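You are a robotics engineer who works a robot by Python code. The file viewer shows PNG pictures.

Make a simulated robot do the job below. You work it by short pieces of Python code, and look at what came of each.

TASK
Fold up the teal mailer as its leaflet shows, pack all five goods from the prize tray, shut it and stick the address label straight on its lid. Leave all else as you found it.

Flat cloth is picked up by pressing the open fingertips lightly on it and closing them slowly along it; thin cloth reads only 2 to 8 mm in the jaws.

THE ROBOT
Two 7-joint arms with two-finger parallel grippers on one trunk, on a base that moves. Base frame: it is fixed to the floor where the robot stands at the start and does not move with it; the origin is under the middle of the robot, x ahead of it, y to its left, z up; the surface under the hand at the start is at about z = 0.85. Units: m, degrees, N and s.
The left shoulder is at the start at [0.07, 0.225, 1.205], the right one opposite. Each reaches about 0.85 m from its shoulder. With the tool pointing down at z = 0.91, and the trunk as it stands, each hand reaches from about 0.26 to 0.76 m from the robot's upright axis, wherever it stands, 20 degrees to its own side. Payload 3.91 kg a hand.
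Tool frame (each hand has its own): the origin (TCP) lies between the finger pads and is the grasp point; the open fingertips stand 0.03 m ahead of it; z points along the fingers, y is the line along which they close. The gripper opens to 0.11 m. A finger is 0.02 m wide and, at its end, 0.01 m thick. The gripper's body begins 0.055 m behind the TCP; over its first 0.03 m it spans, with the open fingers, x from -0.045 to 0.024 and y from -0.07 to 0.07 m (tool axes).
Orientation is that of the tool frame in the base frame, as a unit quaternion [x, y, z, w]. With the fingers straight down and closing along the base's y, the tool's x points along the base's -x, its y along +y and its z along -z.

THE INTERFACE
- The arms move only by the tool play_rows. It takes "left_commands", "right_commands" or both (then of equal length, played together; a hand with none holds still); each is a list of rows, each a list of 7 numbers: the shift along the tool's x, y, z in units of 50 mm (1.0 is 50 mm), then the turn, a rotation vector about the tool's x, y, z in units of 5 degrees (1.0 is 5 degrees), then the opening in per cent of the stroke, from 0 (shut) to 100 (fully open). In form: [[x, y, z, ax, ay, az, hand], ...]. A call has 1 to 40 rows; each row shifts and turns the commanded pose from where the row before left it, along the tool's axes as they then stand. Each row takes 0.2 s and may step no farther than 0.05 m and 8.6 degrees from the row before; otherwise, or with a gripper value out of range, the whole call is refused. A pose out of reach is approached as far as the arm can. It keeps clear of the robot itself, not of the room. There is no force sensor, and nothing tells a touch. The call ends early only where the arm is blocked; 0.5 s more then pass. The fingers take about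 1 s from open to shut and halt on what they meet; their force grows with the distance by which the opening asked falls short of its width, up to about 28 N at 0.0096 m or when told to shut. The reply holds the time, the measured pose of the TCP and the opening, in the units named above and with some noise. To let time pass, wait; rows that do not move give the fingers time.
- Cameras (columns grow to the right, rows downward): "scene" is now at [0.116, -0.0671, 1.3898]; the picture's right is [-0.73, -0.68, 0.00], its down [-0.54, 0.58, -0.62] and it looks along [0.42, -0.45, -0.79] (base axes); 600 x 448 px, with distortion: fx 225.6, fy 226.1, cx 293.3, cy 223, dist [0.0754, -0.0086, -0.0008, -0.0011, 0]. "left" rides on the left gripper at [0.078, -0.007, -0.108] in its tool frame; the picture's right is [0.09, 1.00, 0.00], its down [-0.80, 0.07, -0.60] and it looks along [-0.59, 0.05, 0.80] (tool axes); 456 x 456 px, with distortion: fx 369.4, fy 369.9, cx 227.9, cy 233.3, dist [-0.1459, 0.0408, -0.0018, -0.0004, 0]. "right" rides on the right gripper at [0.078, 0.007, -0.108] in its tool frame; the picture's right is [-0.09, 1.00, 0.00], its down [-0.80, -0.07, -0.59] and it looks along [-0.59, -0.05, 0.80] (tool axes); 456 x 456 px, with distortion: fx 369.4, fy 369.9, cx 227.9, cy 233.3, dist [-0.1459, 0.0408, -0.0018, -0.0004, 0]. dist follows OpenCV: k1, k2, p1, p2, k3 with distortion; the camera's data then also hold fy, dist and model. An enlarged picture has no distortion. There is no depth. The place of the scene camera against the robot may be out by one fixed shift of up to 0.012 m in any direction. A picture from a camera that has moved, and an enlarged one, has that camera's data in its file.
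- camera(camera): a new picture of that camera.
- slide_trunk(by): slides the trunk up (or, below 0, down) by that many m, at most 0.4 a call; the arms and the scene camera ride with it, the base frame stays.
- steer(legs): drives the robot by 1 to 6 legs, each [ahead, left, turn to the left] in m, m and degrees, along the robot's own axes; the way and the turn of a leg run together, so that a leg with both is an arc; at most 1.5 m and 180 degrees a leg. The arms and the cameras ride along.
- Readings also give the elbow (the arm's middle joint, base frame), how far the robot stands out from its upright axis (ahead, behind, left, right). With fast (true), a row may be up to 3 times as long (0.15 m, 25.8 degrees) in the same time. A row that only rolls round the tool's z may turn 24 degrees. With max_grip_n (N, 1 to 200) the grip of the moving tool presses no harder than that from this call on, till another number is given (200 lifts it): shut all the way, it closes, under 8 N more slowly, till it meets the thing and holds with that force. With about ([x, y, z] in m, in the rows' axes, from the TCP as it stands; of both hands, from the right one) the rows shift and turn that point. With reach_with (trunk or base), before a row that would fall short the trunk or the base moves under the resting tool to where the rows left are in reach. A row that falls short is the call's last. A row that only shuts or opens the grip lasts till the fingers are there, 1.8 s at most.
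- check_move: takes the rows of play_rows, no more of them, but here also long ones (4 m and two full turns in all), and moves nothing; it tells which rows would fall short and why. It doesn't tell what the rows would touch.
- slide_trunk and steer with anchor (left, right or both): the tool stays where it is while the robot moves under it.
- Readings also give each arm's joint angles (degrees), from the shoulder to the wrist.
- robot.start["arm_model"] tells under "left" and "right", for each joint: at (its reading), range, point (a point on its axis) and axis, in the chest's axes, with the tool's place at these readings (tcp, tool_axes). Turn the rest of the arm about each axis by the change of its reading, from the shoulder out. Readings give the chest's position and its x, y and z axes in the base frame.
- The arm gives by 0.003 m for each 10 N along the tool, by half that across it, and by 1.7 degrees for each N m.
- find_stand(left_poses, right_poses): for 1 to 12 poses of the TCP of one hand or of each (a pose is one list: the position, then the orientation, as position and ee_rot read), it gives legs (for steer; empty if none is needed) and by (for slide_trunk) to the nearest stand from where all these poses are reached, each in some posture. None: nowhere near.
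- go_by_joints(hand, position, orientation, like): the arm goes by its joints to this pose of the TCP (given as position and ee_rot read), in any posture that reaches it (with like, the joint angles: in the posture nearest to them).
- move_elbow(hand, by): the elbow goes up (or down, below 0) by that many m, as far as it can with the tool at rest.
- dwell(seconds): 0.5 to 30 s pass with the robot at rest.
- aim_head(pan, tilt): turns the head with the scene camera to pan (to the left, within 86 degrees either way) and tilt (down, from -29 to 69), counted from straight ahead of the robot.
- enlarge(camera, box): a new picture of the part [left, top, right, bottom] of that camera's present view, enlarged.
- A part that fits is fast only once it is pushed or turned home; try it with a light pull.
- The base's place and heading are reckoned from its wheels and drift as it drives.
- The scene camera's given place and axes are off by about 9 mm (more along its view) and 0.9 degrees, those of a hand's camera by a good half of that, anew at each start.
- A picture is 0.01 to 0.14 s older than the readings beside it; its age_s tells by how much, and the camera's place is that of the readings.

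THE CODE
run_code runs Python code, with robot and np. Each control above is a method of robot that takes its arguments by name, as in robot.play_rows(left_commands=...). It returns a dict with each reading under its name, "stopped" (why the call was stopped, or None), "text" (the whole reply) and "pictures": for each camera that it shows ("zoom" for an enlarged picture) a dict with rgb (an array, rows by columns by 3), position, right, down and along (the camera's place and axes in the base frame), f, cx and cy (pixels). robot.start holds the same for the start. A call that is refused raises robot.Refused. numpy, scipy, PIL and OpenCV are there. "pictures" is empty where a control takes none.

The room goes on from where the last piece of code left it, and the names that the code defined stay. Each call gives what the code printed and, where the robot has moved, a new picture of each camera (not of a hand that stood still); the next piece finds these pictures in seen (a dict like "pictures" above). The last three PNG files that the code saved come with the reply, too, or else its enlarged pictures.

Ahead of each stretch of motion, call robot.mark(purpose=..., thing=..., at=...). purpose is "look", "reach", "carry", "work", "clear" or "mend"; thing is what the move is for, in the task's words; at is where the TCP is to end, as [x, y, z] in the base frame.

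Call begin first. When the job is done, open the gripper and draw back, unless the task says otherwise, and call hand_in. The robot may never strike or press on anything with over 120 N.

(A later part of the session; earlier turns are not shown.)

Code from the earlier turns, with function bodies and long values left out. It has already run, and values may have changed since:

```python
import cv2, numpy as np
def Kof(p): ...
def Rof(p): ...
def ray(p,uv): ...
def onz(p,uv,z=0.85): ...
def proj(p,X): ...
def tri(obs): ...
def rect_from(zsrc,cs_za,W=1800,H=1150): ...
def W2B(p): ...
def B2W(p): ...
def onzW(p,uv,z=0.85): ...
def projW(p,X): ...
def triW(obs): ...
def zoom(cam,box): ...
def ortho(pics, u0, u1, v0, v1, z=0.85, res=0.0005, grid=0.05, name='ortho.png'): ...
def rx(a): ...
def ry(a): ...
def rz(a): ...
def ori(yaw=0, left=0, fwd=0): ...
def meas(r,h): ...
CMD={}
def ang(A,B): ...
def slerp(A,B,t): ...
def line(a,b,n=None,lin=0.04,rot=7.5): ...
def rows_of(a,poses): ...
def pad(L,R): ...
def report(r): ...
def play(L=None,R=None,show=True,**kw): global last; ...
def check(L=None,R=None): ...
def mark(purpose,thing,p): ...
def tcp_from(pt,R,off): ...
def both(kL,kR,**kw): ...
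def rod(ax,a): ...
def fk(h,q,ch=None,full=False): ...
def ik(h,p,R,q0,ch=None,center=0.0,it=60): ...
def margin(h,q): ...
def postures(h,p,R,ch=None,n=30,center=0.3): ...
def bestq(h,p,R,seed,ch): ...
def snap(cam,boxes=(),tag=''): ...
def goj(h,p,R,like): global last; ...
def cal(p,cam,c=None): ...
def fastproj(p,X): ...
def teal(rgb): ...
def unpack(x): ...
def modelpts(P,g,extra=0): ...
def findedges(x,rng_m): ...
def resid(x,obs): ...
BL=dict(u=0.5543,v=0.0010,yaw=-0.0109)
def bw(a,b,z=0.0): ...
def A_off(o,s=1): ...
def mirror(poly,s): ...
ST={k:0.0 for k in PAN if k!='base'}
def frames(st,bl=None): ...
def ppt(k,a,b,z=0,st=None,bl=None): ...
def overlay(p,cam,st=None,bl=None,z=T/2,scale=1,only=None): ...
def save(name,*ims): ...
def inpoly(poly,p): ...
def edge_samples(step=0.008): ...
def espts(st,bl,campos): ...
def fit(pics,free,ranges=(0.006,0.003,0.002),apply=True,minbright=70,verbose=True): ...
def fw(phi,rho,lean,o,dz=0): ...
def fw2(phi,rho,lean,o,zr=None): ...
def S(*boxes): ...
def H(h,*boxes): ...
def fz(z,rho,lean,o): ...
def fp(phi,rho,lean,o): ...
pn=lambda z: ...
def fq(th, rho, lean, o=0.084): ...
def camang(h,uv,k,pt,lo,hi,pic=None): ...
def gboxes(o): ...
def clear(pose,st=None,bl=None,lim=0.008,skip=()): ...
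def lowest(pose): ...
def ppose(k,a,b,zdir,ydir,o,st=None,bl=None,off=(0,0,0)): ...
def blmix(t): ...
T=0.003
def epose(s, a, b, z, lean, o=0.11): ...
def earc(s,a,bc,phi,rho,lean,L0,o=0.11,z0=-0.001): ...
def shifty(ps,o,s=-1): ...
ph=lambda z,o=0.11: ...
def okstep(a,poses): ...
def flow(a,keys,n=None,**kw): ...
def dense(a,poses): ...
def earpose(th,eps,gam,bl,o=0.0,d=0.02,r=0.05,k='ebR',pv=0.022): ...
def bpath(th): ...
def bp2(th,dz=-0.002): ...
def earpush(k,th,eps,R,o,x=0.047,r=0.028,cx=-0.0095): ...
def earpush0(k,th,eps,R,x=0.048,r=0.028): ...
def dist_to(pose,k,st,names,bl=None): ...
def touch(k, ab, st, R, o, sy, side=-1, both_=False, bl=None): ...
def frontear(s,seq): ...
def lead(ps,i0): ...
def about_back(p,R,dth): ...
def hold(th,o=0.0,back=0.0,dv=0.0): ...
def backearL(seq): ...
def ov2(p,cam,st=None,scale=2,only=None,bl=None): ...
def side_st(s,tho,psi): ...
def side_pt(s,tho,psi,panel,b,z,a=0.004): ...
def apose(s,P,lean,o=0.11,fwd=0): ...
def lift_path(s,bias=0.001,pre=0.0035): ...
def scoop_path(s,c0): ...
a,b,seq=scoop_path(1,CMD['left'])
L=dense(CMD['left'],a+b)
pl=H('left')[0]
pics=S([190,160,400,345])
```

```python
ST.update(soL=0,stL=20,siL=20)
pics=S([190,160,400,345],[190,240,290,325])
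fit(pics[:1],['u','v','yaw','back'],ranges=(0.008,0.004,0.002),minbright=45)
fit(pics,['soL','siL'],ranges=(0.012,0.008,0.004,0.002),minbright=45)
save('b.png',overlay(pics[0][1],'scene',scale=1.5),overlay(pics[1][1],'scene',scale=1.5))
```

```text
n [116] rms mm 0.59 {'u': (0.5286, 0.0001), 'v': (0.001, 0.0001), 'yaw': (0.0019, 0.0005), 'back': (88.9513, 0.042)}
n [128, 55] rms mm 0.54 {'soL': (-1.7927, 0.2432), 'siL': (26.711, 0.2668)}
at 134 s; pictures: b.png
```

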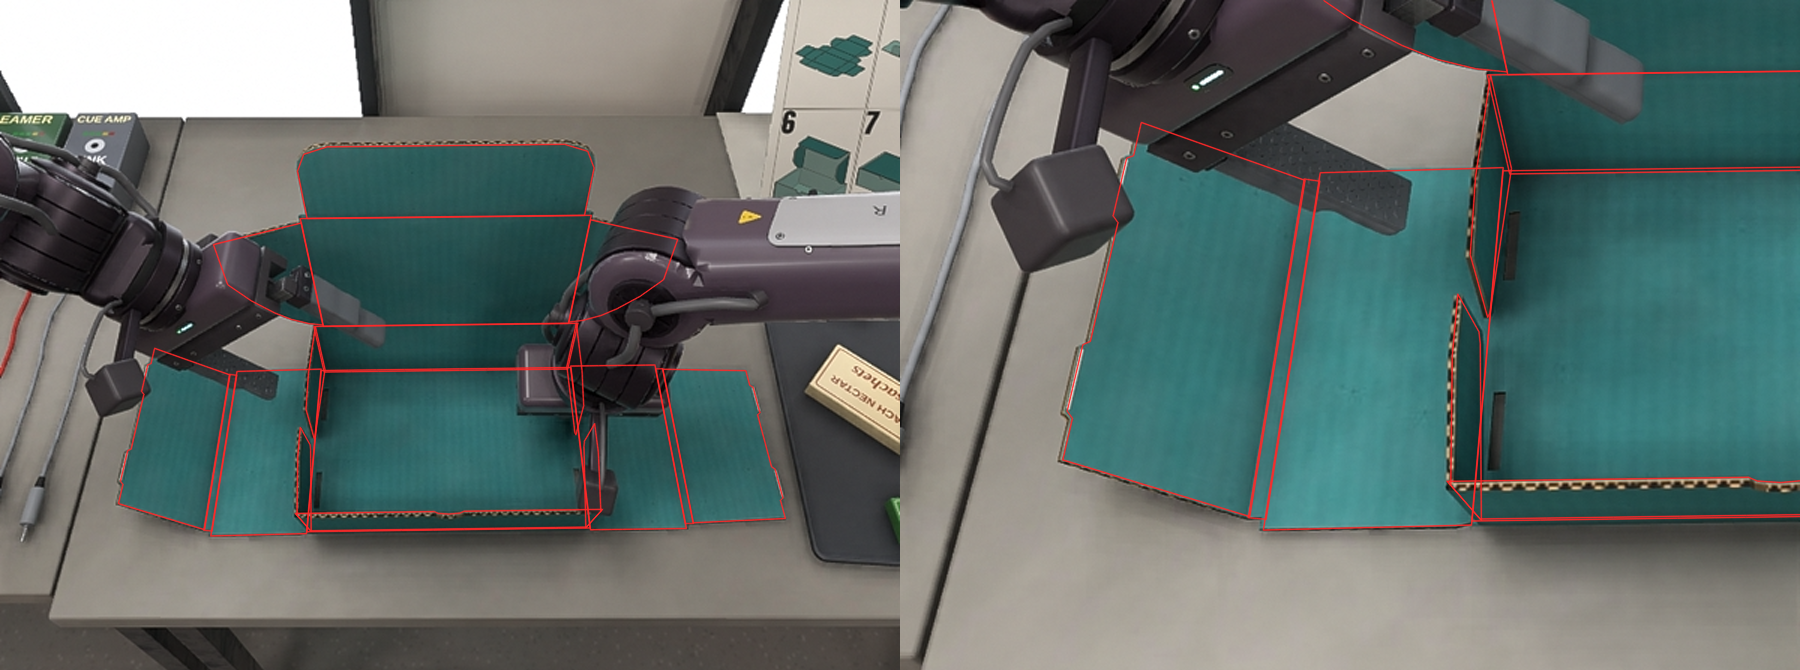

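```python
ST.update(soL=0,stL=22.5,siL=22.5); YW=np.degrees(BL['yaw'])
def pinch_side(s,t,p,o=0.0,back=0.0,sg=0.055):
    n='L' if s>0 else 'R'
    return ppose('si'+n,0.004,s*(0.1995+sg+back),(0,-s,0),(0,0,-s),o,st=side_st(s,t,p))
c0=CMD['left']
k=[apose(1,bw(.004,.215,.10),43,0.08),pinch_side(1,0,45,0.045,0.062),pinch_side(1,0,45,0.035,0.02),pinch_side(1,0,45,0.03)]
La=flow(c0,k)
for ps in La: print(np.round(ps[0],3),lowest(ps),clear(ps))
seq=[(2,45),(7,45),(14,45),(21,45),(28,46),(35,46),(42,47),(49,47),(55,48),(60,48)]
Lb=[pinch_side(1,0,45,0.0)]*3+[pinch_side(1,t,p) for t,p in seq]
for ps,(t,p) in zip(Lb[3:],seq): print(t,p,np.round(ps[0],3),clear(ps,side_st(1,t,p),skip=[('tip','siL'),('fin','siL')]))
c=check(L=La+Lb)
```

```text
[0.535 0.142 1.002] {'body': 146, 'wrist': 200, 'cam': 203} 
[0.533 0.173 1.001] {'body': 144, 'wrist': 198, 'cam': 202} 
[0.532 0.205 0.999] {'body': 142, 'wrist': 196, 'cam': 199} 
[0.532 0.241 0.985] {'body': 127, 'wrist': 181, 'cam': 184} 
[0.532 0.273 0.957] {'body': 98, 'wrist': 151, 'cam': 155} 
[0.532 0.281 0.931] {'body': 71, 'wrist': 124, 'cam': 128} 
[0.532 0.256 0.909] {'body': 49, 'wrist': 102, 'cam': 107} 
[0.532 0.239 0.892] {'body': 32, 'wrist': 85, 'cam': 90} tip+/table 4
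2 45 [0.532 0.237 0.897] 
7 45 [0.532 0.233 0.907] 
14 45 [0.532 0.225 0.921] 
21 45 [0.532 0.216 0.934] 
28 46 [0.532 0.204 0.946] 
35 46 [0.532 0.192 0.956] 
42 47 [0.532 0.178 0.964] 
49 47 [0.532 0.163 0.971] 
55 48 [0.532 0.15  0.975] 
60 48 [0.532 0.139 0.977] 
every row is in reach
at 134 s; pictures: scene
```

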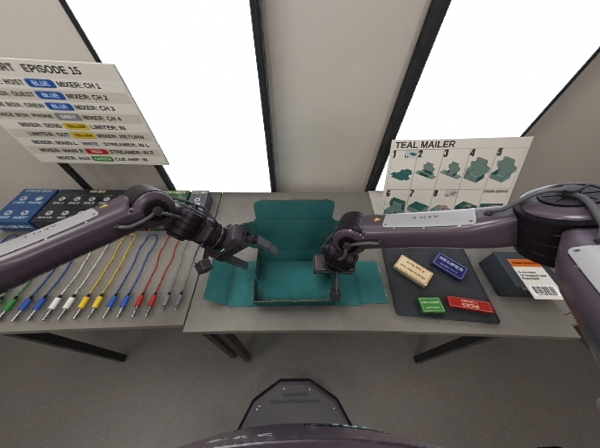

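```python
mark('mend','teal mailer left side wall',La[-1][0])
r=play(L=La,show=False)
mark('work','teal mailer left side wall',Lb[-1][0])
r=play(L=dense(CMD['left'],Lb))
pl=H('left')[0]; pics=S([190,160,400,345])
save('b.png',overlay(pics[0][1],'scene',side_st(1,60,48),scale=1.5),overlay(pl[1],'left',side_st(1,60,48),scale=1.5))
```

```text
left p [0.5314 0.1399 0.9812] d_mm [-0.9  1.2  3.9] drot [0.8 0.1 0.1] open 0.0022 q [91.4, 17.9, -113.9, 90.2, -84.3, -4.1, 162.7]
right p [ 0.5523 -0.1097  0.8837] d_mm [ 3.  -1.4  9.8] drot [-0.3 -0.9 -0.6] open 0.0025 q [78.5, 27.7, -115.0, 93.6, -53.2, -26.6, 154.3]
t 139.4 stopped None chest [ 0.0791 -0.0034  1.3467]
at 139 s; pictures: scene, left, b.png
```

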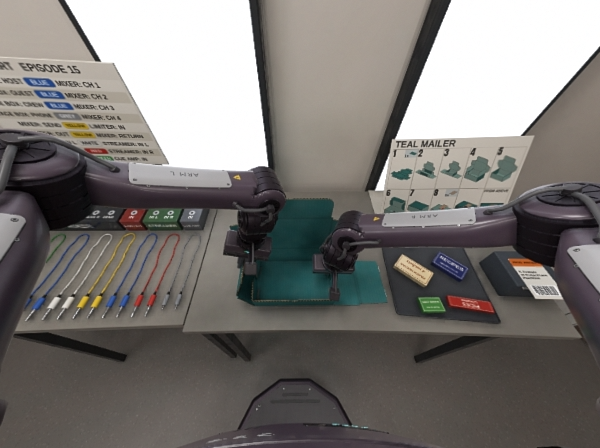

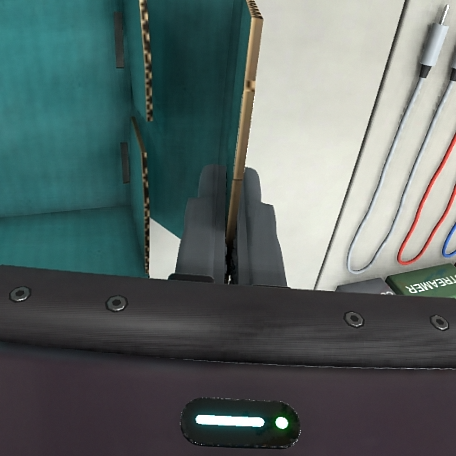

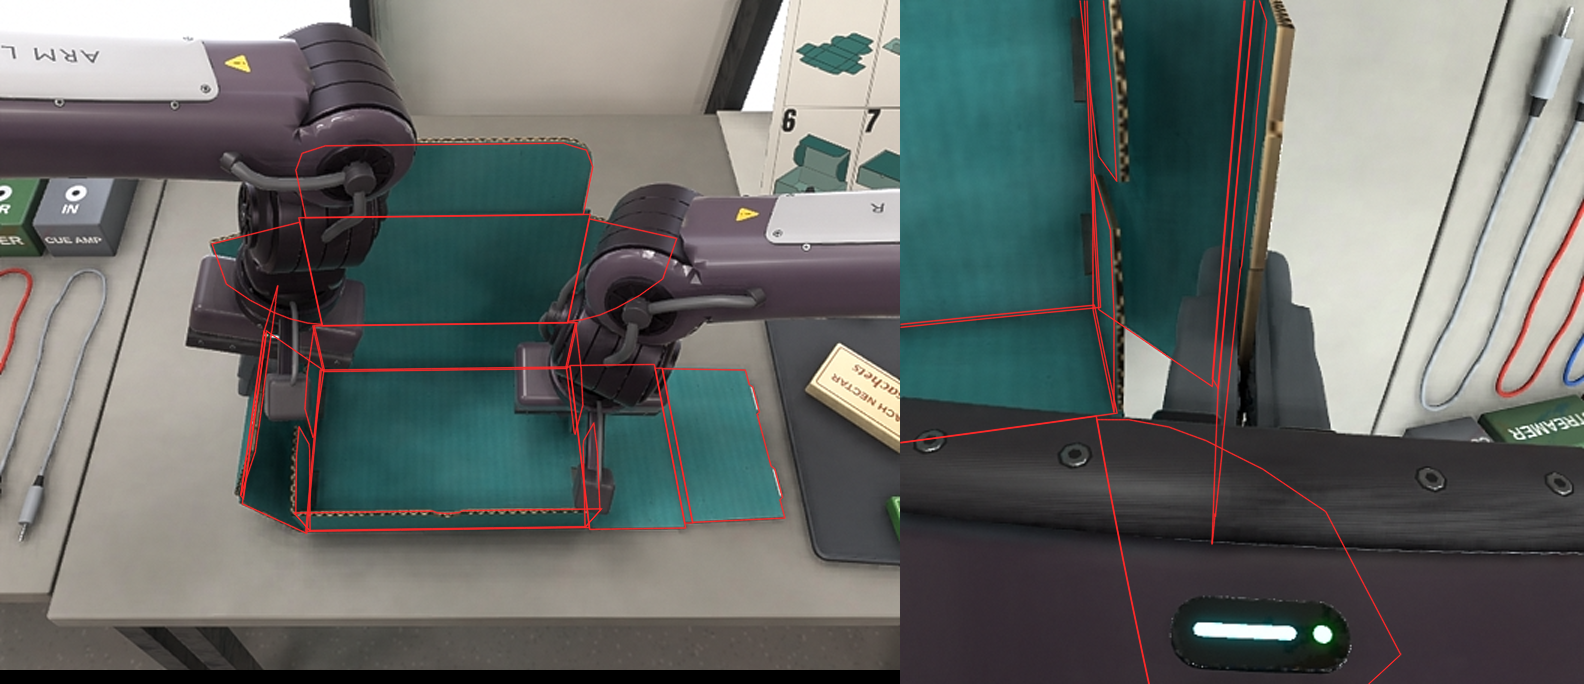

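```python
def under_path(s,rest=(24,45)):
    a=[pinch_side(s,t,p) for t,p in [(54,47),(47,47),(40,46),(33,46),(27,45)]]; a[-1][2]=0.03
    k=[apose(s,bw(.004,s*.208,.058),30,0.07),apose(s,bw(.004,s*.208,.034),50,0.10),apose(s,bw(.004,s*.198,.019),68,0.11)]
    return a,flow(a[-1],k,rot=7.5)
a,b=under_path(1)
for ps in b: print(np.round(ps[0],3),lowest(ps),clear(ps,side_st(1,24,45)))
L=dense(CMD['left'],a+b); c=check(L=L)
mark('work','teal mailer left side wall',L[-1][0])
if 'short' not in c['text']: r=play(L=L)
ST.update(side_st(1,24,45))
pl=H('left')[0]; pics=S([190,160,400,345],[200,240,300,325])
fit(pics[:1],['u','v','yaw'],ranges=(0.005,0.003,0.002),minbright=45)
save('b.png',overlay(pics[0][1],'scene',scale=1.5),overlay(pl[1],'left',scale=1.5))
```

```text
[0.532 0.199 0.948] {'body': 122, 'wrist': 178, 'cam': 174} tip+/siL 7
[0.532 0.194 0.951] {'body': 116, 'wrist': 172, 'cam': 170} tip+/siL 7
[0.532 0.194 0.95 ] {'body': 104, 'wrist': 159, 'cam': 160} 
[0.532 0.197 0.945] {'body': 88, 'wrist': 142, 'cam': 146} 
[0.532 0.2   0.941] {'body': 73, 'wrist': 124, 'cam': 130} 
[0.532 0.202 0.937] {'body': 59, 'wrist': 107, 'cam': 115} 
[0.532 0.204 0.934] {'body': 46, 'wrist': 91, 'cam': 102} 
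[0.532 0.206 0.931] {'body': 37, 'wrist': 79, 'cam': 90} 
every row is in reach
left p [0.5332 0.206  0.9323] d_mm [ 1.  -0.2  1.6] drot [0.1 0.1 0.2] open 0.1090 q [60.8, 58.7, -103.9, 77.7, -17.0, 56.0, 124.3]
right p [ 0.5523 -0.1095  0.8837] d_mm [ 3.1 -1.2  9.8] drot [-0.3 -0.9 -0.5] open 0.0025 q [78.8, 28.0, -115.1, 94.0, -53.2, -26.4, 154.3]
t 142.5 stopped None chest [ 0.0777 -0.0013  1.3449]
n [141] rms mm 0.56 {'u': (0.529, 0.0001), 'v': (0.0026, 0.0001), 'yaw': (-0.0007, 0.0005)}
at 142 s; pictures: scene, left, b.png
```

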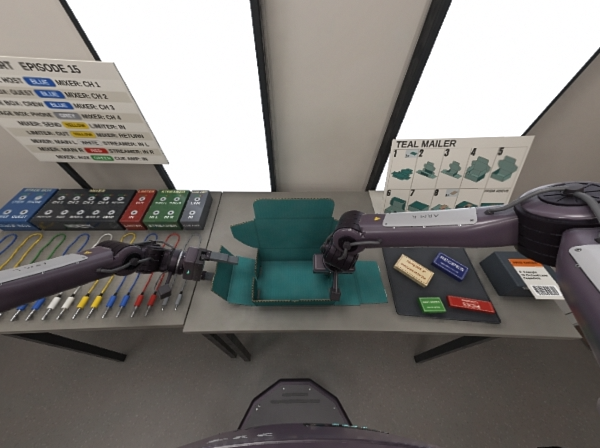

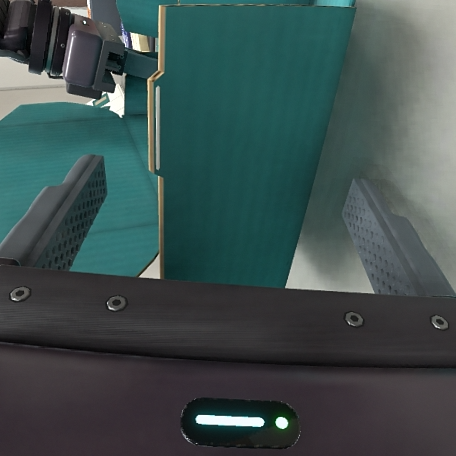

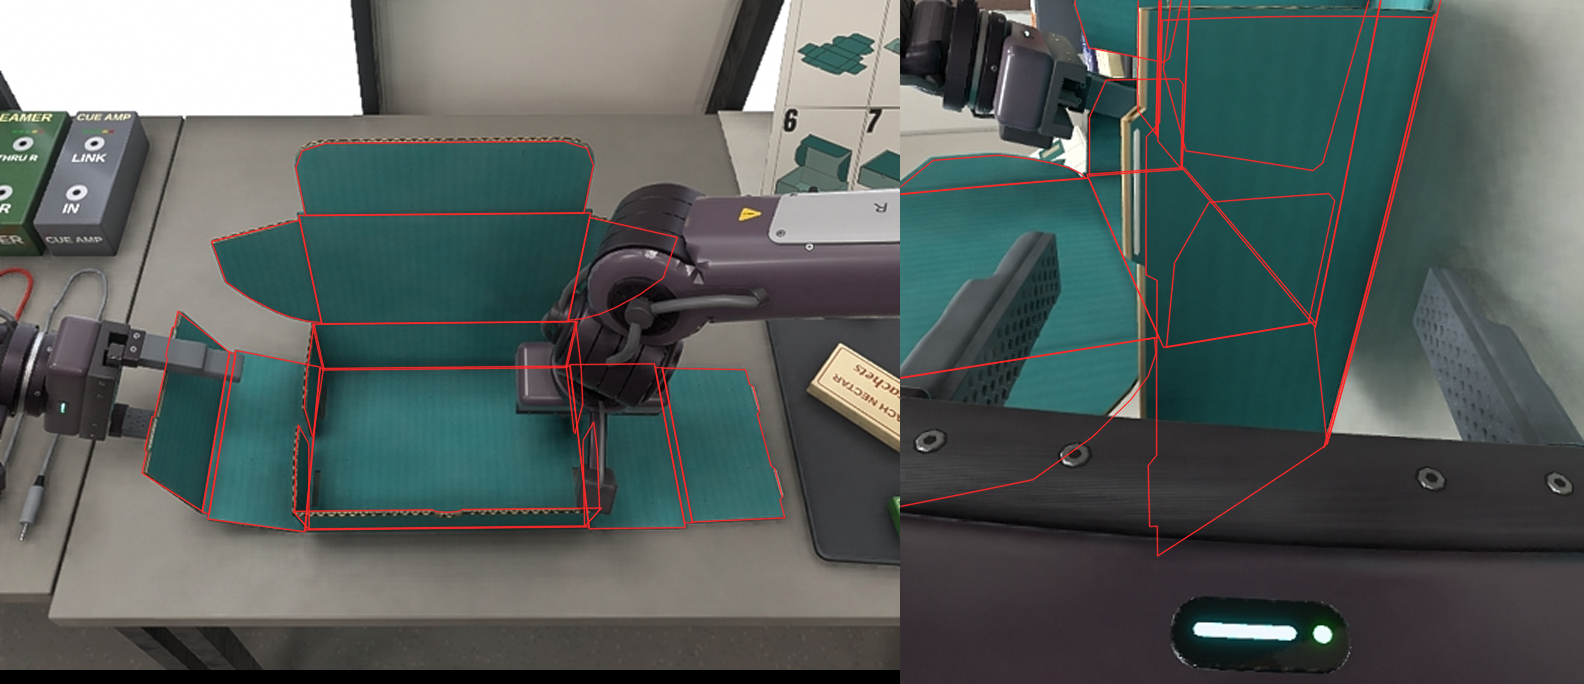

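```python
PSI=46
def push_path(s,r=0.064,lean=68):
    ts=(21,27,36,46,56,66,75,83,88,90)
    return [apose(s,side_pt(s,t,PSI,'so',0.115+r,-T/2),lean) for t in ts],ts
b,ts=push_path(1)
for ps,t in zip(b,ts): print(t,np.round(ps[0],3),clear(ps,side_st(1,max(t,24),PSI)))
L=dense(CMD['left'],b); c=check(L=L)
mark('work','teal mailer left side wall',L[-1][0])
if 'short' not in c['text']: r=play(L=L)
ST.update(side_st(1,89,PSI)); ST.update(efL=90,ebL=90)
pl=H('left')[0]; pics=S([190,160,400,345],[225,240,305,315])
fit(pics[:1],['u','v','yaw'],ranges=(0.005,0.003,0.002),minbright=45)
save('b.png',overlay(pics[1][1],'scene',scale=1.5),overlay(pl[1],'left',scale=1.5))
save('a.png',pics[1][1]['rgb'],H('right')[0][1]['rgb'])
```

```text
21 [0.533 0.185 0.935] tip+/soL 3, tip+/stL 4, tip+/siL 7
27 [0.533 0.182 0.941] tip+/soL -0, tip+/stL 1, tip+/siL 4, fin+/stL 6, fin+/siL 6
36 [0.533 0.177 0.95 ] tip+/soL -0, tip+/stL 3, tip+/siL 7
46 [0.533 0.17  0.958] tip+/soL -0, tip+/stL 6
56 [0.533 0.162 0.965] tip+/soL -0, tip+/stL 8
66 [0.533 0.152 0.971] tip+/soL -0
75 [0.533 0.143 0.975] tip+/soL -0
83 [0.533 0.134 0.977] tip+/ebL 7, tip+/soL -0
88 [0.533 0.128 0.977] tip+/efL 7, tip+/ebL 2, tip+/soL -0
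90 [0.533 0.126 0.977] tip+/efL 6, tip+/ebL -0, tip+/soL -0
every row is in reach
left p [0.532  0.1252 0.9784] d_mm [-1.  -1.   1.2] drot [0.4 0.  0.1] open 0.1096 q [62.8, 58.3, -99.7, 90.5, -18.3, 43.5, 130.7]
right p [ 0.5523 -0.1093  0.8837] d_mm [ 3.1 -1.   9.8] drot [-0.3 -0.9 -0.4] open 0.0025 q [78.5, 28.0, -115.2, 93.7, -52.8, -26.5, 153.9]
t 144.7 stopped None chest [ 0.0781 -0.      1.3467]
n [115] rms mm 0.51 {'u': (0.5286, 0.0001), 'v': (0.0027, 0.0001), 'yaw': (0.0031, 0.0007)}
at 145 s; pictures: scene, left, b.png, a.png
```

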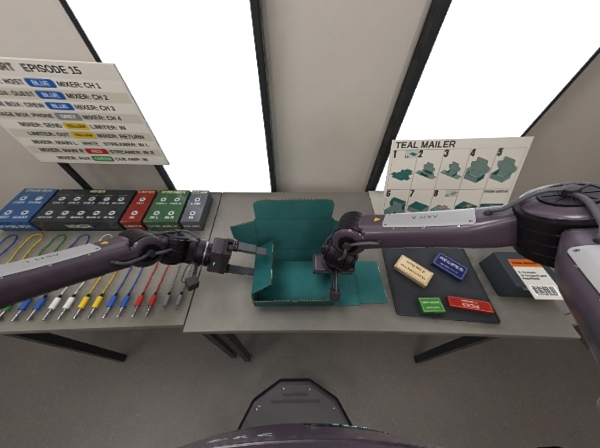

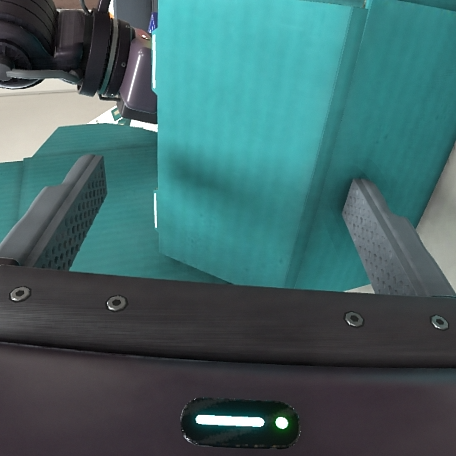

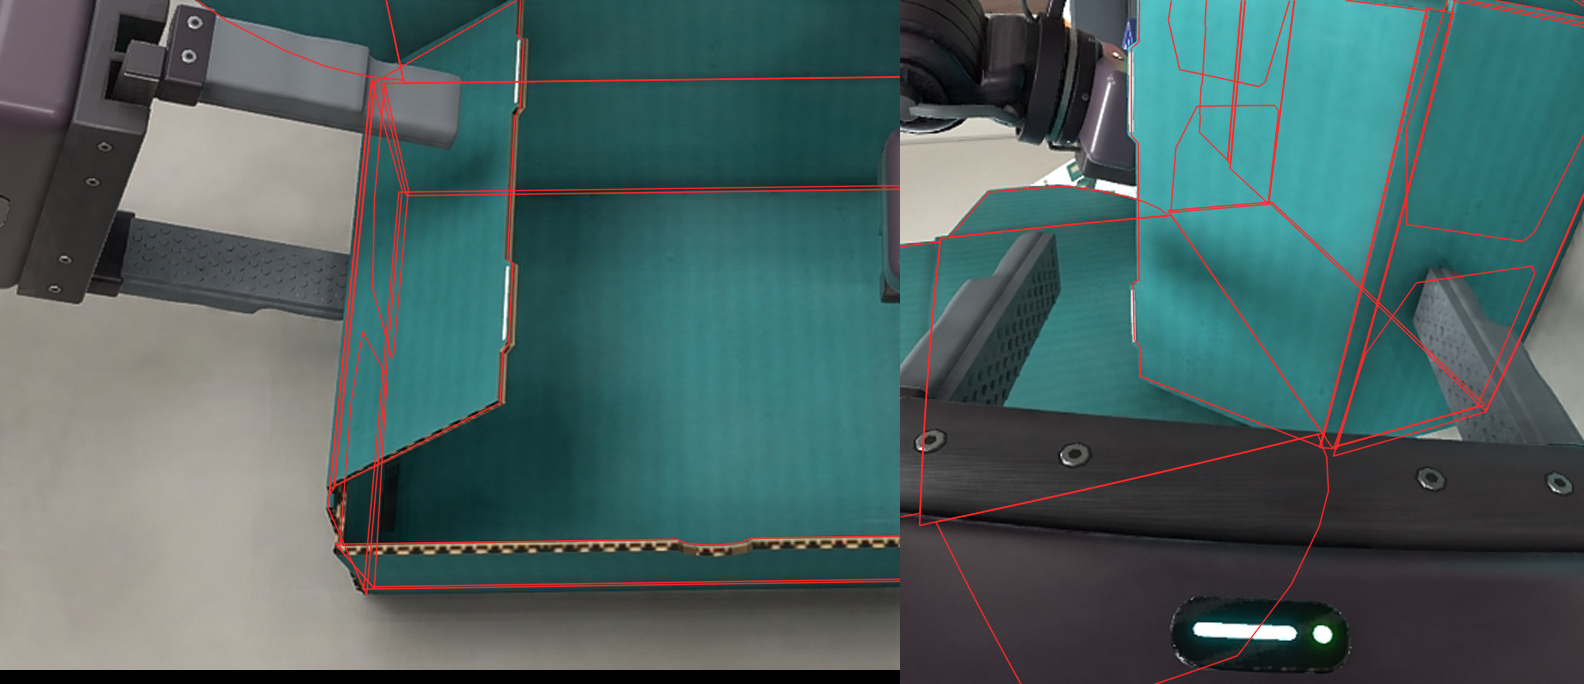

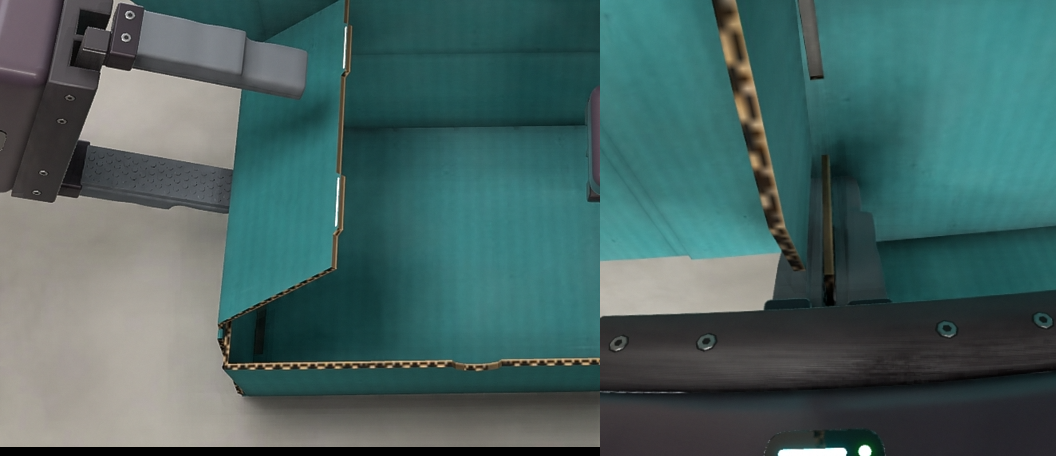

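```python
def roll_pose(s,psi,sB=0.052,zA=0.0655,tho=90,minlean=3,gap=0.0):
    B=side_pt(s,tho,psi,'si',0.1995+sB,-T/2-gap); A=side_pt(s,tho,psi,'so',0.115+zA-0.0015,-T/2)
    Q=rz(np.degrees(BL['yaw'])); d=Q.T@(B-A); db=-s*d[1]; dz=d[2]
    lean=np.degrees(np.arctan2(dz,db))
    if lean<minlean:
        lean=minlean; A=A+[0,0,dz-db*np.tan(np.radians(lean))]; dz=db*np.tan(np.radians(lean))
    return apose(s,A,lean,np.hypot(db,dz))
def roll_path(s,c0):
    p0=roll_pose(s,PSI,gap=0.008)
    A=side_pt(s,90,PSI,'so',0.115+0.064,-T/2); l0=np.degrees(np.arccos(-p0[1][2,2]))
    a=[apose(s,A,67,0.095),apose(s,A,65,0.08),apose(s,A,l0,p0[2])]
    psis=(50,59,68,77,86,95,104,113,122,131,140,148,156,163)
    return a,[roll_pose(s,p) for p in psis],psis
a,b,psis=roll_path(1,CMD['left'])
for ps in a: print(np.round(ps[0],3),round(ps[2],4),clear(ps,lim=0.005))
for ps,p in zip(b,psis): print(p,np.round(ps[0],3),round(ps[2],4),round(np.degrees(np.arccos(-ps[1][2,2]))),clear(ps,side_st(1,90,p),lim=0.003))
L=dense(CMD['left'],a+b); c=check(L=L)
```

```text
[0.532 0.128 0.97 ] 0.095 tip+/ebL 3, tip+/soL -1
[0.532 0.13  0.964] 0.08 tip+/ebL 3, tip+/soL -1
[0.532 0.128 0.961] 0.0719 tip+/ebL 3, tip+/soL -1
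50 [0.532 0.121 0.961] 0.0695 52 tip+/ebL 3, tip+/soL -0, tip-/siL 1
59 [0.532 0.116 0.96 ] 0.068 45 tip+/ebL 3, tip+/soL -0, tip-/siL 1
68 [0.532 0.111 0.959] 0.0664 37 tip+/ebL 3, tip+/soL -0, tip-/siL 1
77 [0.532 0.106 0.957] 0.0645 30 tip+/ebL 3, tip+/soL -0, tip-/siL 1
86 [0.532 0.102 0.955] 0.0624 22 tip+/ebL 3, tip+/soL -0, tip-/siL 1
95 [0.532 0.098 0.952] 0.0602 15 tip+/ebL 3, tip+/soL -0, tip-/siL 1
104 [0.532 0.094 0.948] 0.0579 7 tip+/ebL 3, tip+/soL -0, tip+/stL 2, tip-/siL 1
113 [0.532 0.093 0.942] 0.0554 3 tip+/ebL 3, tip+/soL 0, tip+/stL 1, tip-/siL 2
122 [0.532 0.095 0.934] 0.0521 3 tip+/ebL 3, tip+/soL 0, tip+/stL 1, fin+/soL 1, fin+/stL 1, tip-/siL 2
131 [0.532 0.097 0.927] 0.0477 3 tip+/ebL 3, tip+/soL 0, fin+/soL 1, fin+/stL 2, tip-/siL 2
140 [0.532 0.1   0.921] 0.0422 3 tip+/ebL 3, tip+/soL 0, fin+/soL 1, fin+/stL 2, tip-/siL 2
148 [0.532 0.103 0.916] 0.0366 3 tip+/ebL 3, tip+/soL 0, fin+/soL 2, fin+/stL 2, tip-/siL 2
156 [0.532 0.106 0.913] 0.0304 3 tip+/ebL 3, tip+/soL 0, fin+/soL 1, fin+/stL 2, tip-/siL 1
163 [0.532 0.109 0.91 ] 0.0246 3 tip+/ebL 3, tip+/soL 0, fin+/soL 1, fin+/stL 3, tip-/siL 1
every row is in reach
at 145 s; pictures: scene
```

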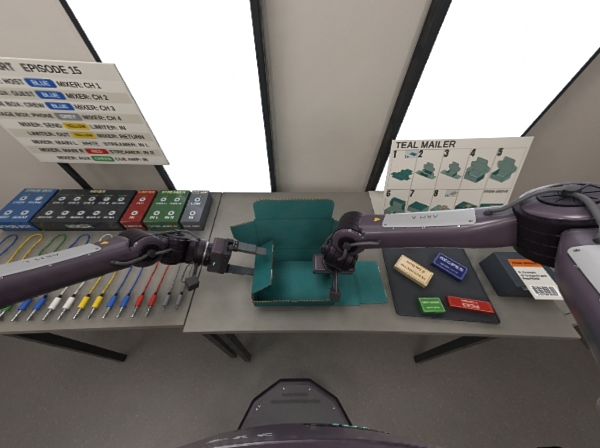

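```python
def quant(s,poses,o0):
    out=[];o=o0
    for p,R,w in poses:
        if abs(w-o)>=0.0018: o=w if abs(w-o)>=0.0032 else o+np.sign(w-o)*0.0032
        out.append([p+R[:,1]*s*(w-o)/2,R,o])
    return out
L=quant(1,dense(CMD['left'],a+b),0.11); print([round(x[2],4) for x in L])
L=L+[L[-1]]
mark('work','teal mailer left side (roll over the ears)',L[-1][0])
r=play(L=L)
ST.update(side_st(1,90,163))
pl=H('left')[0]; pics=S([190,160,400,345],[225,240,305,315])
fit(pics[:1],['u','v','yaw'],ranges=(0.005,0.003,0.002),minbright=45)
save('b.png',overlay(pics[1][1],'scene',scale=1.5),overlay(pl[1],'left',scale=1.5))
```

```text
[np.float64(0.095), np.float64(0.08), np.float64(0.0719), np.float64(0.0719), np.float64(0.0687), np.float64(0.0687), np.float64(0.0655), np.float64(0.0655), np.float64(0.0623), np.float64(0.0591), np.float64(0.0591), np.float64(0.0554), np.float64(0.0521), np.float64(0.0477), np.float64(0.0422), np.float64(0.0366), np.float64(0.0304), np.float64(0.0246)]
left p [0.5341 0.1037 0.9224] d_mm [ 1.8 -4.9 12.4] drot [ 0.2 -0.4  0.1] open 0.0337 q [84.7, 27.8, -113.3, 92.0, -61.5, -4.7, 153.9]
right p [ 0.5523 -0.1092  0.8837] d_mm [ 3.  -0.9  9.8] drot [-0.2 -0.9 -0.4] open 0.0025 q [78.8, 27.7, -115.0, 93.5, -53.3, -26.1, 154.1]
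t 149.0 stopped None chest [ 0.0752 -0.0031  1.344 ]
n [93] rms mm 0.47 {'u': (0.5281, 0.0001), 'v': (0.0029, 0.0002), 'yaw': (0.0068, 0.0008)}
at 150 s; pictures: scene, left, b.png
```

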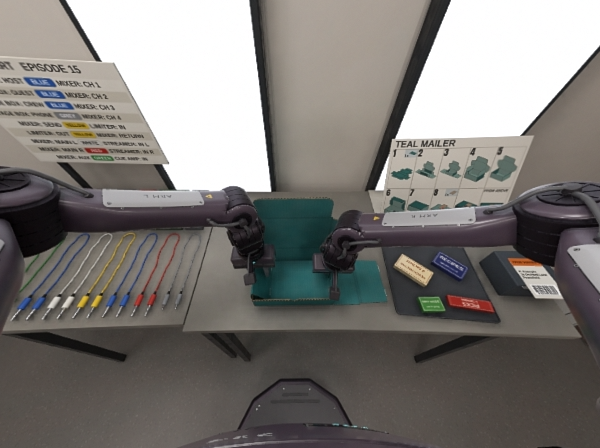

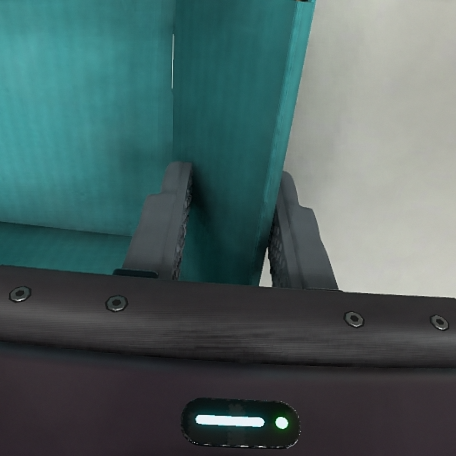

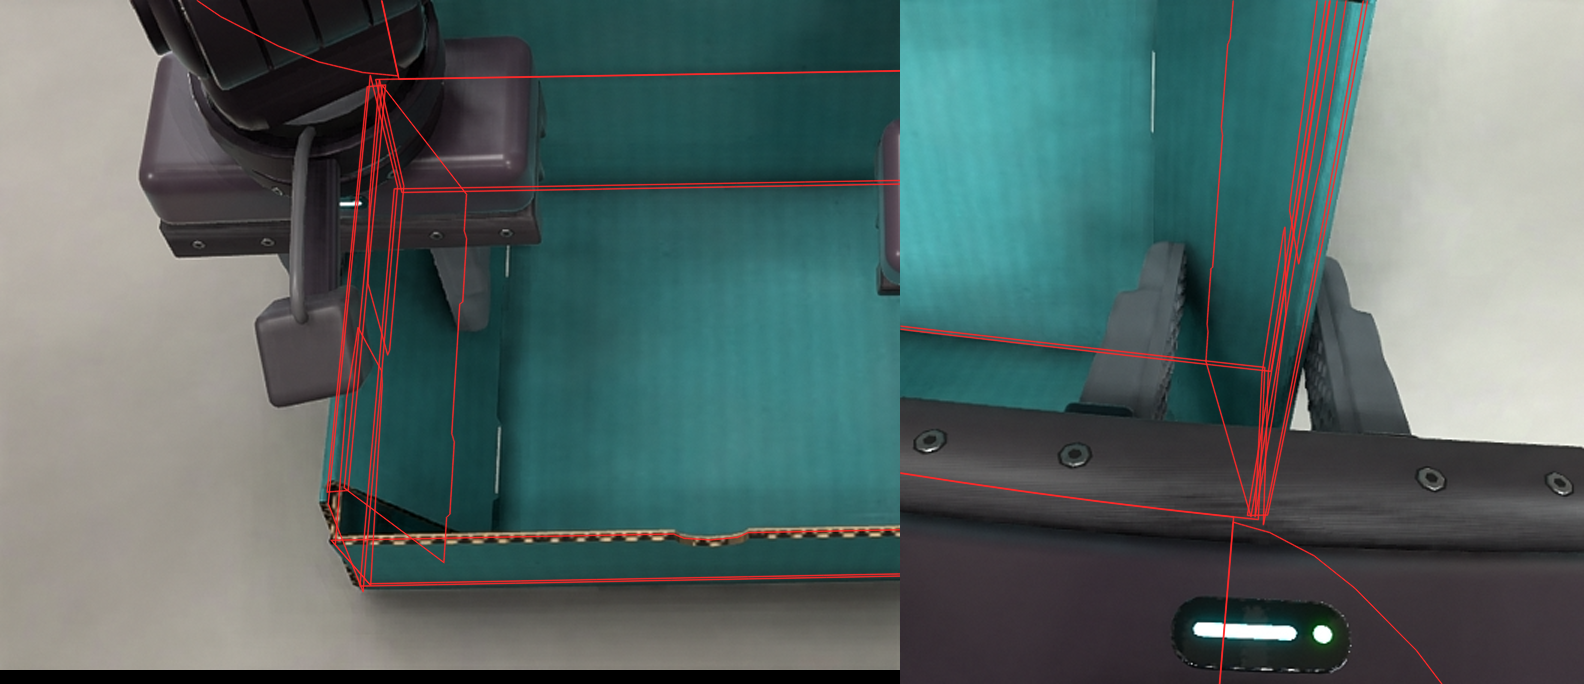

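```python
def wpose(s,zA,o,lean=3,db=0.0): return apose(s,bw(0.004,s*(0.1165+db),zA),lean,o)
L=[wpose(1,0.032,0.039),wpose(1,0.028,0.039),wpose(1,0.024,0.039)]
mark('mend','teal mailer left side (roll over the ears)',L[-1][0])
r=play(L=L)
L=[wpose(1,0.020,0.034),wpose(1,0.017,0.029),wpose(1,0.015,0.0245),wpose(1,0.015,0.0245)]
mark('work','teal mailer left side (roll over the ears)',L[-1][0])
r=play(L=L)
ST.update(side_st(1,90,165))
pl=H('left')[0]; pics=S([225,240,305,315])
save('b.png',overlay(pics[0][1],'scene',scale=1.5,only=['siL','soL','front']),overlay(pl[1],'left',scale=1.5,only=['siL','soL']))
```

```text
left p [0.5321 0.1022 0.9087] d_mm [0.6 0.7 4.2] drot [ 0.2 -0.2  0. ] open 0.0402 q [83.2, 26.7, -113.6, 90.7, -60.8, -5.4, 153.7]
right p [ 0.5522 -0.1091  0.8837] d_mm [ 3.  -0.8  9.8] drot [-0.3 -0.9 -0.4] open 0.0025 q [78.8, 28.0, -115.0, 94.1, -53.3, -26.4, 154.3]
t 150.6 stopped None chest [ 0.0777 -0.0018  1.3441]
left p [0.5329 0.1058 0.9001] d_mm [ 1.5 -3.   5. ] drot [ 0.4 -0.3 -0.1] open 0.0292 q [82.3, 27.0, -114.1, 89.9, -59.9, -6.0, 152.7]
right p [ 0.5522 -0.1091  0.8837] d_mm [ 3.  -0.8  9.8] drot [-0.2 -0.9 -0.4] open 0.0025 q [78.8, 28.0, -115.0, 94.0, -53.3, -26.4, 154.3]
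t 152.1 stopped None chest [ 0.0777 -0.0023  1.3441]
at 152 s; pictures: scene, left, b.png
```

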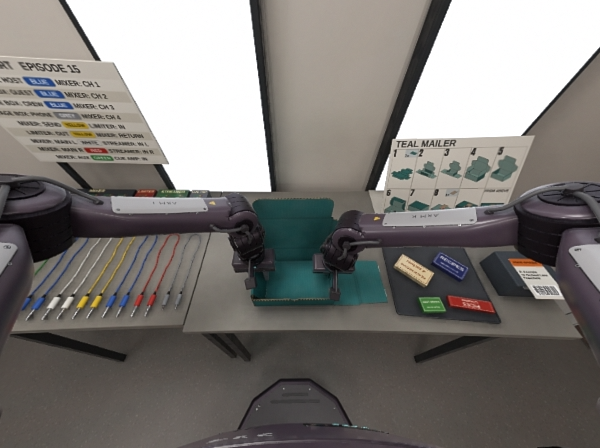

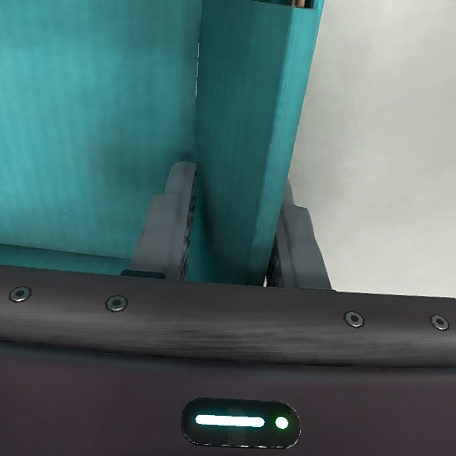

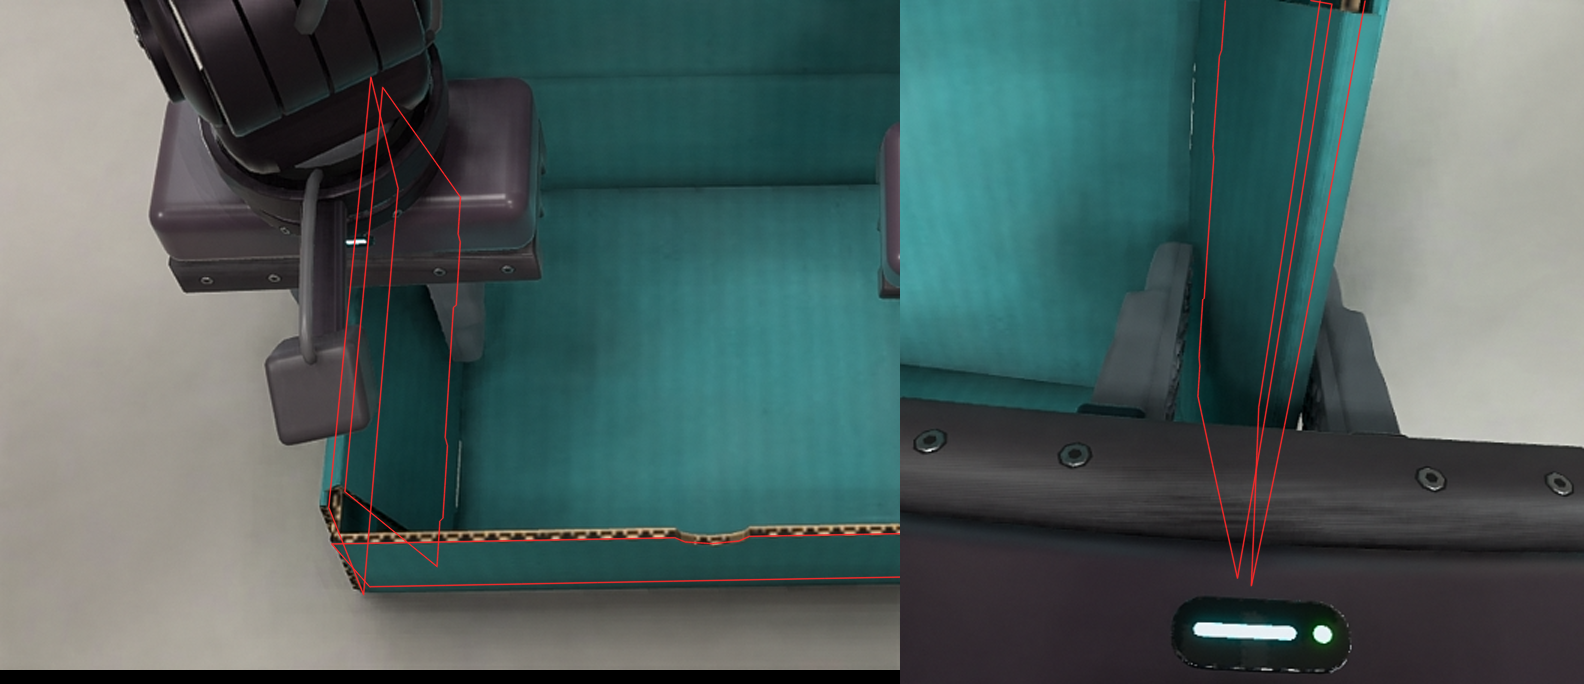

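```python
a=zoom('left',[230,0,350,120]); b=zoom('left',[150,10,260,120]); c=zoom('scene',[245,275,290,312])
save('a.png',a['rgb'],b['rgb'],c['rgb'])
```

```text
at 153 s; pictures: a.png
```

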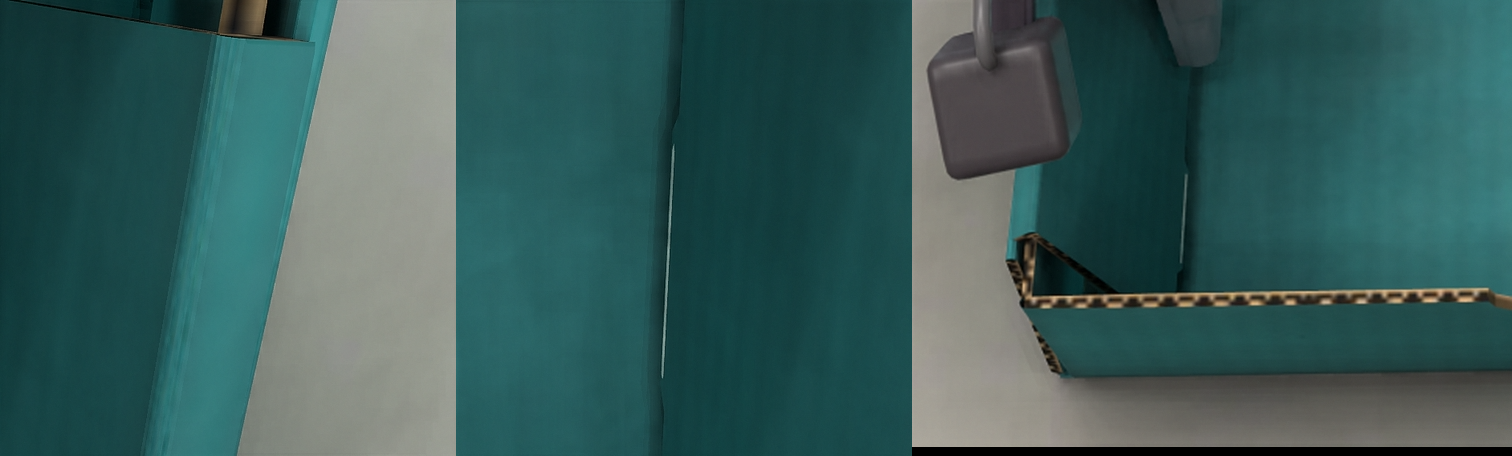

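```python
def wp2(s,zA,o_geo,o_cmd,lean): 
    p=wpose(s,zA,o_geo,lean); p[2]=o_cmd; return p
L=[wp2(1,0.0135,0.022,0.019,2),wp2(1,0.0135,0.017,0.012,1),wp2(1,0.0135,0.012,0.005,0),wp2(1,0.0135,0.0105,0.0,0),wp2(1,0.0135,0.0105,0.0,0)]
mark('work','teal mailer left side (lock the tabs)',L[-1][0])
r=play(L=L)
a=zoom('left',[180,0,340,160]); c=zoom('scene',[240,262,300,312])
save('a.png',a['rgb'],c['rgb'])
```

```text
left p [0.532  0.115  0.8959] d_mm [0.6 0.8 2.9] drot [ 0.  -0.2  0.3] open 0.0087 q [82.1, 26.0, -114.7, 89.0, -61.7, -7.0, 153.3]
right p [ 0.5522 -0.1091  0.8837] d_mm [ 3.  -0.8  9.8] drot [-0.3 -0.9 -0.4] open 0.0025 q [78.9, 28.1, -115.0, 94.2, -53.3, -26.5, 154.3]
t 154.4 stopped None chest [ 0.0781 -0.0019  1.3437]
at 154 s; pictures: scene, left, a.png
```

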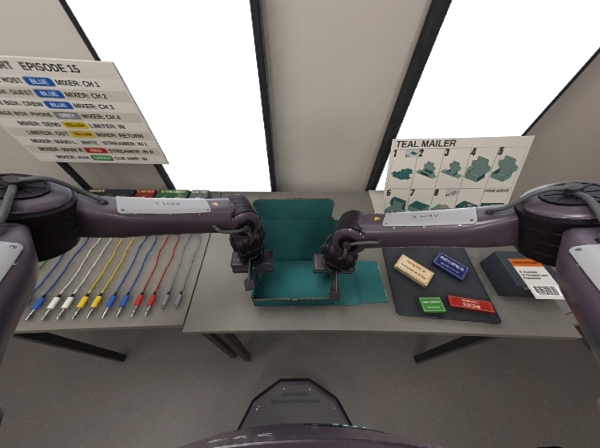

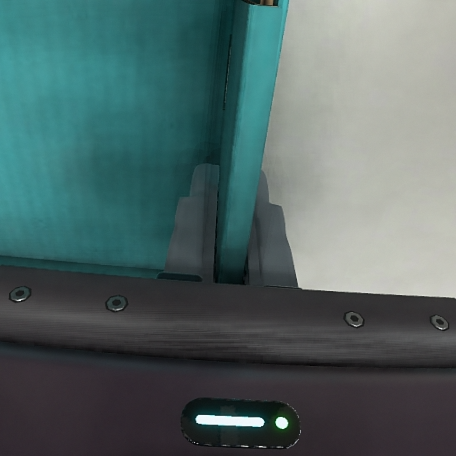

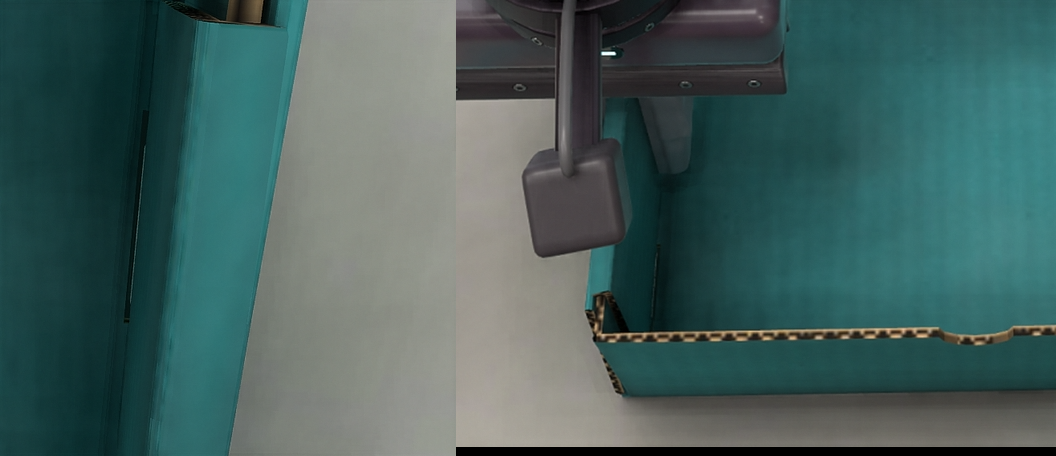

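```python
c0=CMD['left']
L=[[c0[0]+[0,0.0005,0.002],c0[1],0.026],[c0[0]+[0,0.0005,0.003],c0[1],0.026],[c0[0]+[0,0.0005,0.003],c0[1],0.026]]
mark('clear','teal mailer left side',L[-1][0])
r=play(L=L)
a=zoom('left',[180,0,340,160]); c=zoom('scene',[240,262,300,312])
save('a.png',a['rgb'],c['rgb'])
```

```text
left p [0.5318 0.1135 0.8968] d_mm [ 0.5 -1.2  0.8] drot [ 0.2 -0.2  0. ] open 0.0257 q [82.1, 26.0, -114.6, 89.4, -61.8, -7.1, 153.6]
right p [ 0.5522 -0.1091  0.8837] d_mm [ 3.  -0.8  9.8] drot [-0.2 -0.9 -0.4] open 0.0025 q [78.9, 28.0, -115.0, 94.3, -53.3, -26.5, 154.3]
t 155.2 stopped None chest [ 0.078  -0.0015  1.3438]
at 155 s; pictures: scene, left, a.png
```

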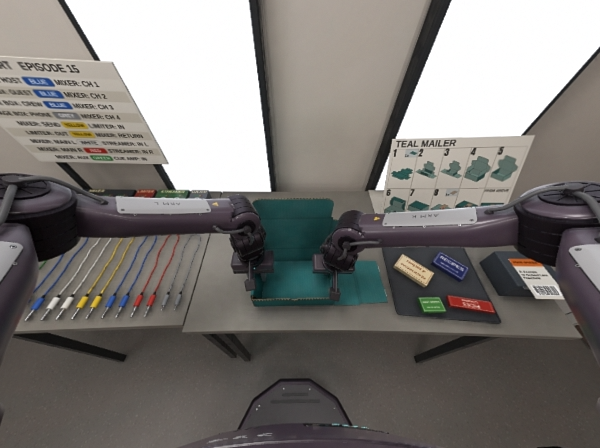

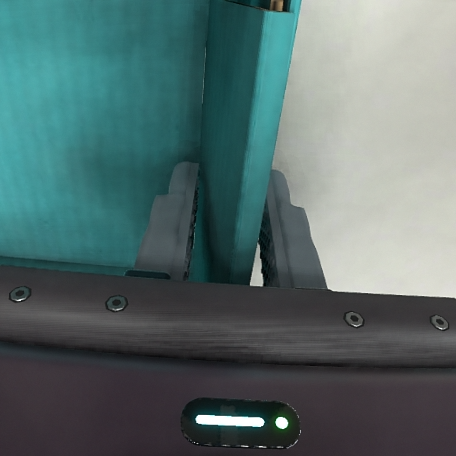

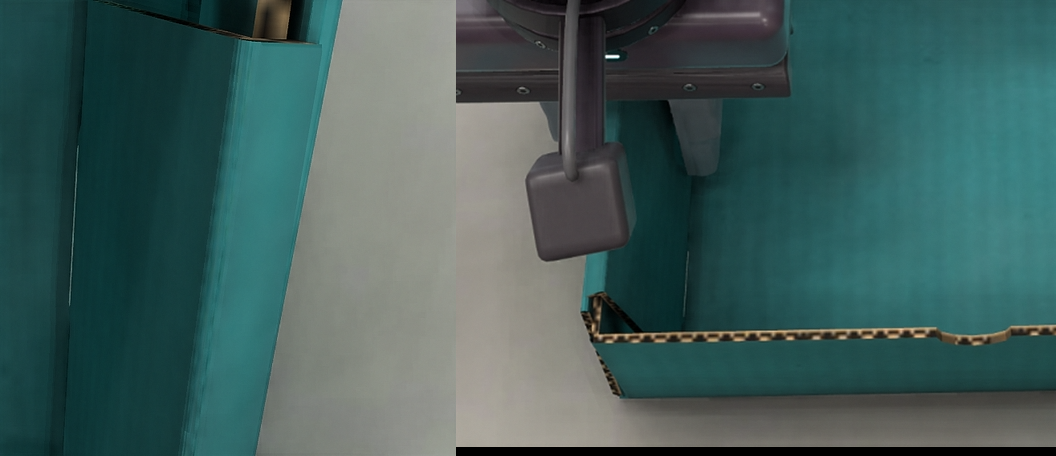

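```python
L=[wp2(1,0.015,0.018,0.008,0),wp2(1,0.0135,0.012,0.0,0),wp2(1,0.0125,0.0095,0.0,0),wp2(1,0.0125,0.0095,0.0,0)]
mark('mend','teal mailer left side (lock the tabs)',L[-1][0])
r=play(L=L,show=False)
r0=CMD['right']; pm,Rm,_=meas(r,'right')
up=[r0[0]+[0.002,-0.001,0.011],r0[1],0.0]
mark('mend','teal mailer front wall',up[0])
r=play(R=[up,[up[0],up[1],0.022]])
ST.update(side_st(1,90,180))
pics=S([190,160,400,345]); fit(pics,['u','v','yaw','back'],ranges=(0.012,0.006,0.003,0.002),minbright=45)
z=zoom('scene',[240,262,345,320]); ST['front']=82.5
save('a.png',overlay(pics[0][1],'scene',scale=1.2),ov2(z,'scene',scale=1.6,only=['front']))
```

```text
left p [0.5322 0.1149 0.8941] d_mm [0.8 0.2 2.1] drot [ 0.2 -0.4  0.1] open 0.0084 q [82.0, 26.1, -114.6, 89.5, -61.8, -7.5, 153.6]
right p [ 0.5505 -0.1079  0.8841] d_mm [-0.7  1.4 -0.8] drot [-0.2  0.2  0.2] open 0.0221 q [79.0, 28.2, -114.8, 94.4, -54.0, -25.7, 154.0]
t 157.3 stopped None chest [ 0.0793 -0.0019  1.3435]
n [100] rms mm 0.72 {'u': (0.5309, 0.0002), 'v': (0.0033, 0.0002), 'yaw': (-0.0051, 0.001), 'back': (89.4166, 0.0555)}
at 157 s; pictures: scene, right, left, a.png
```

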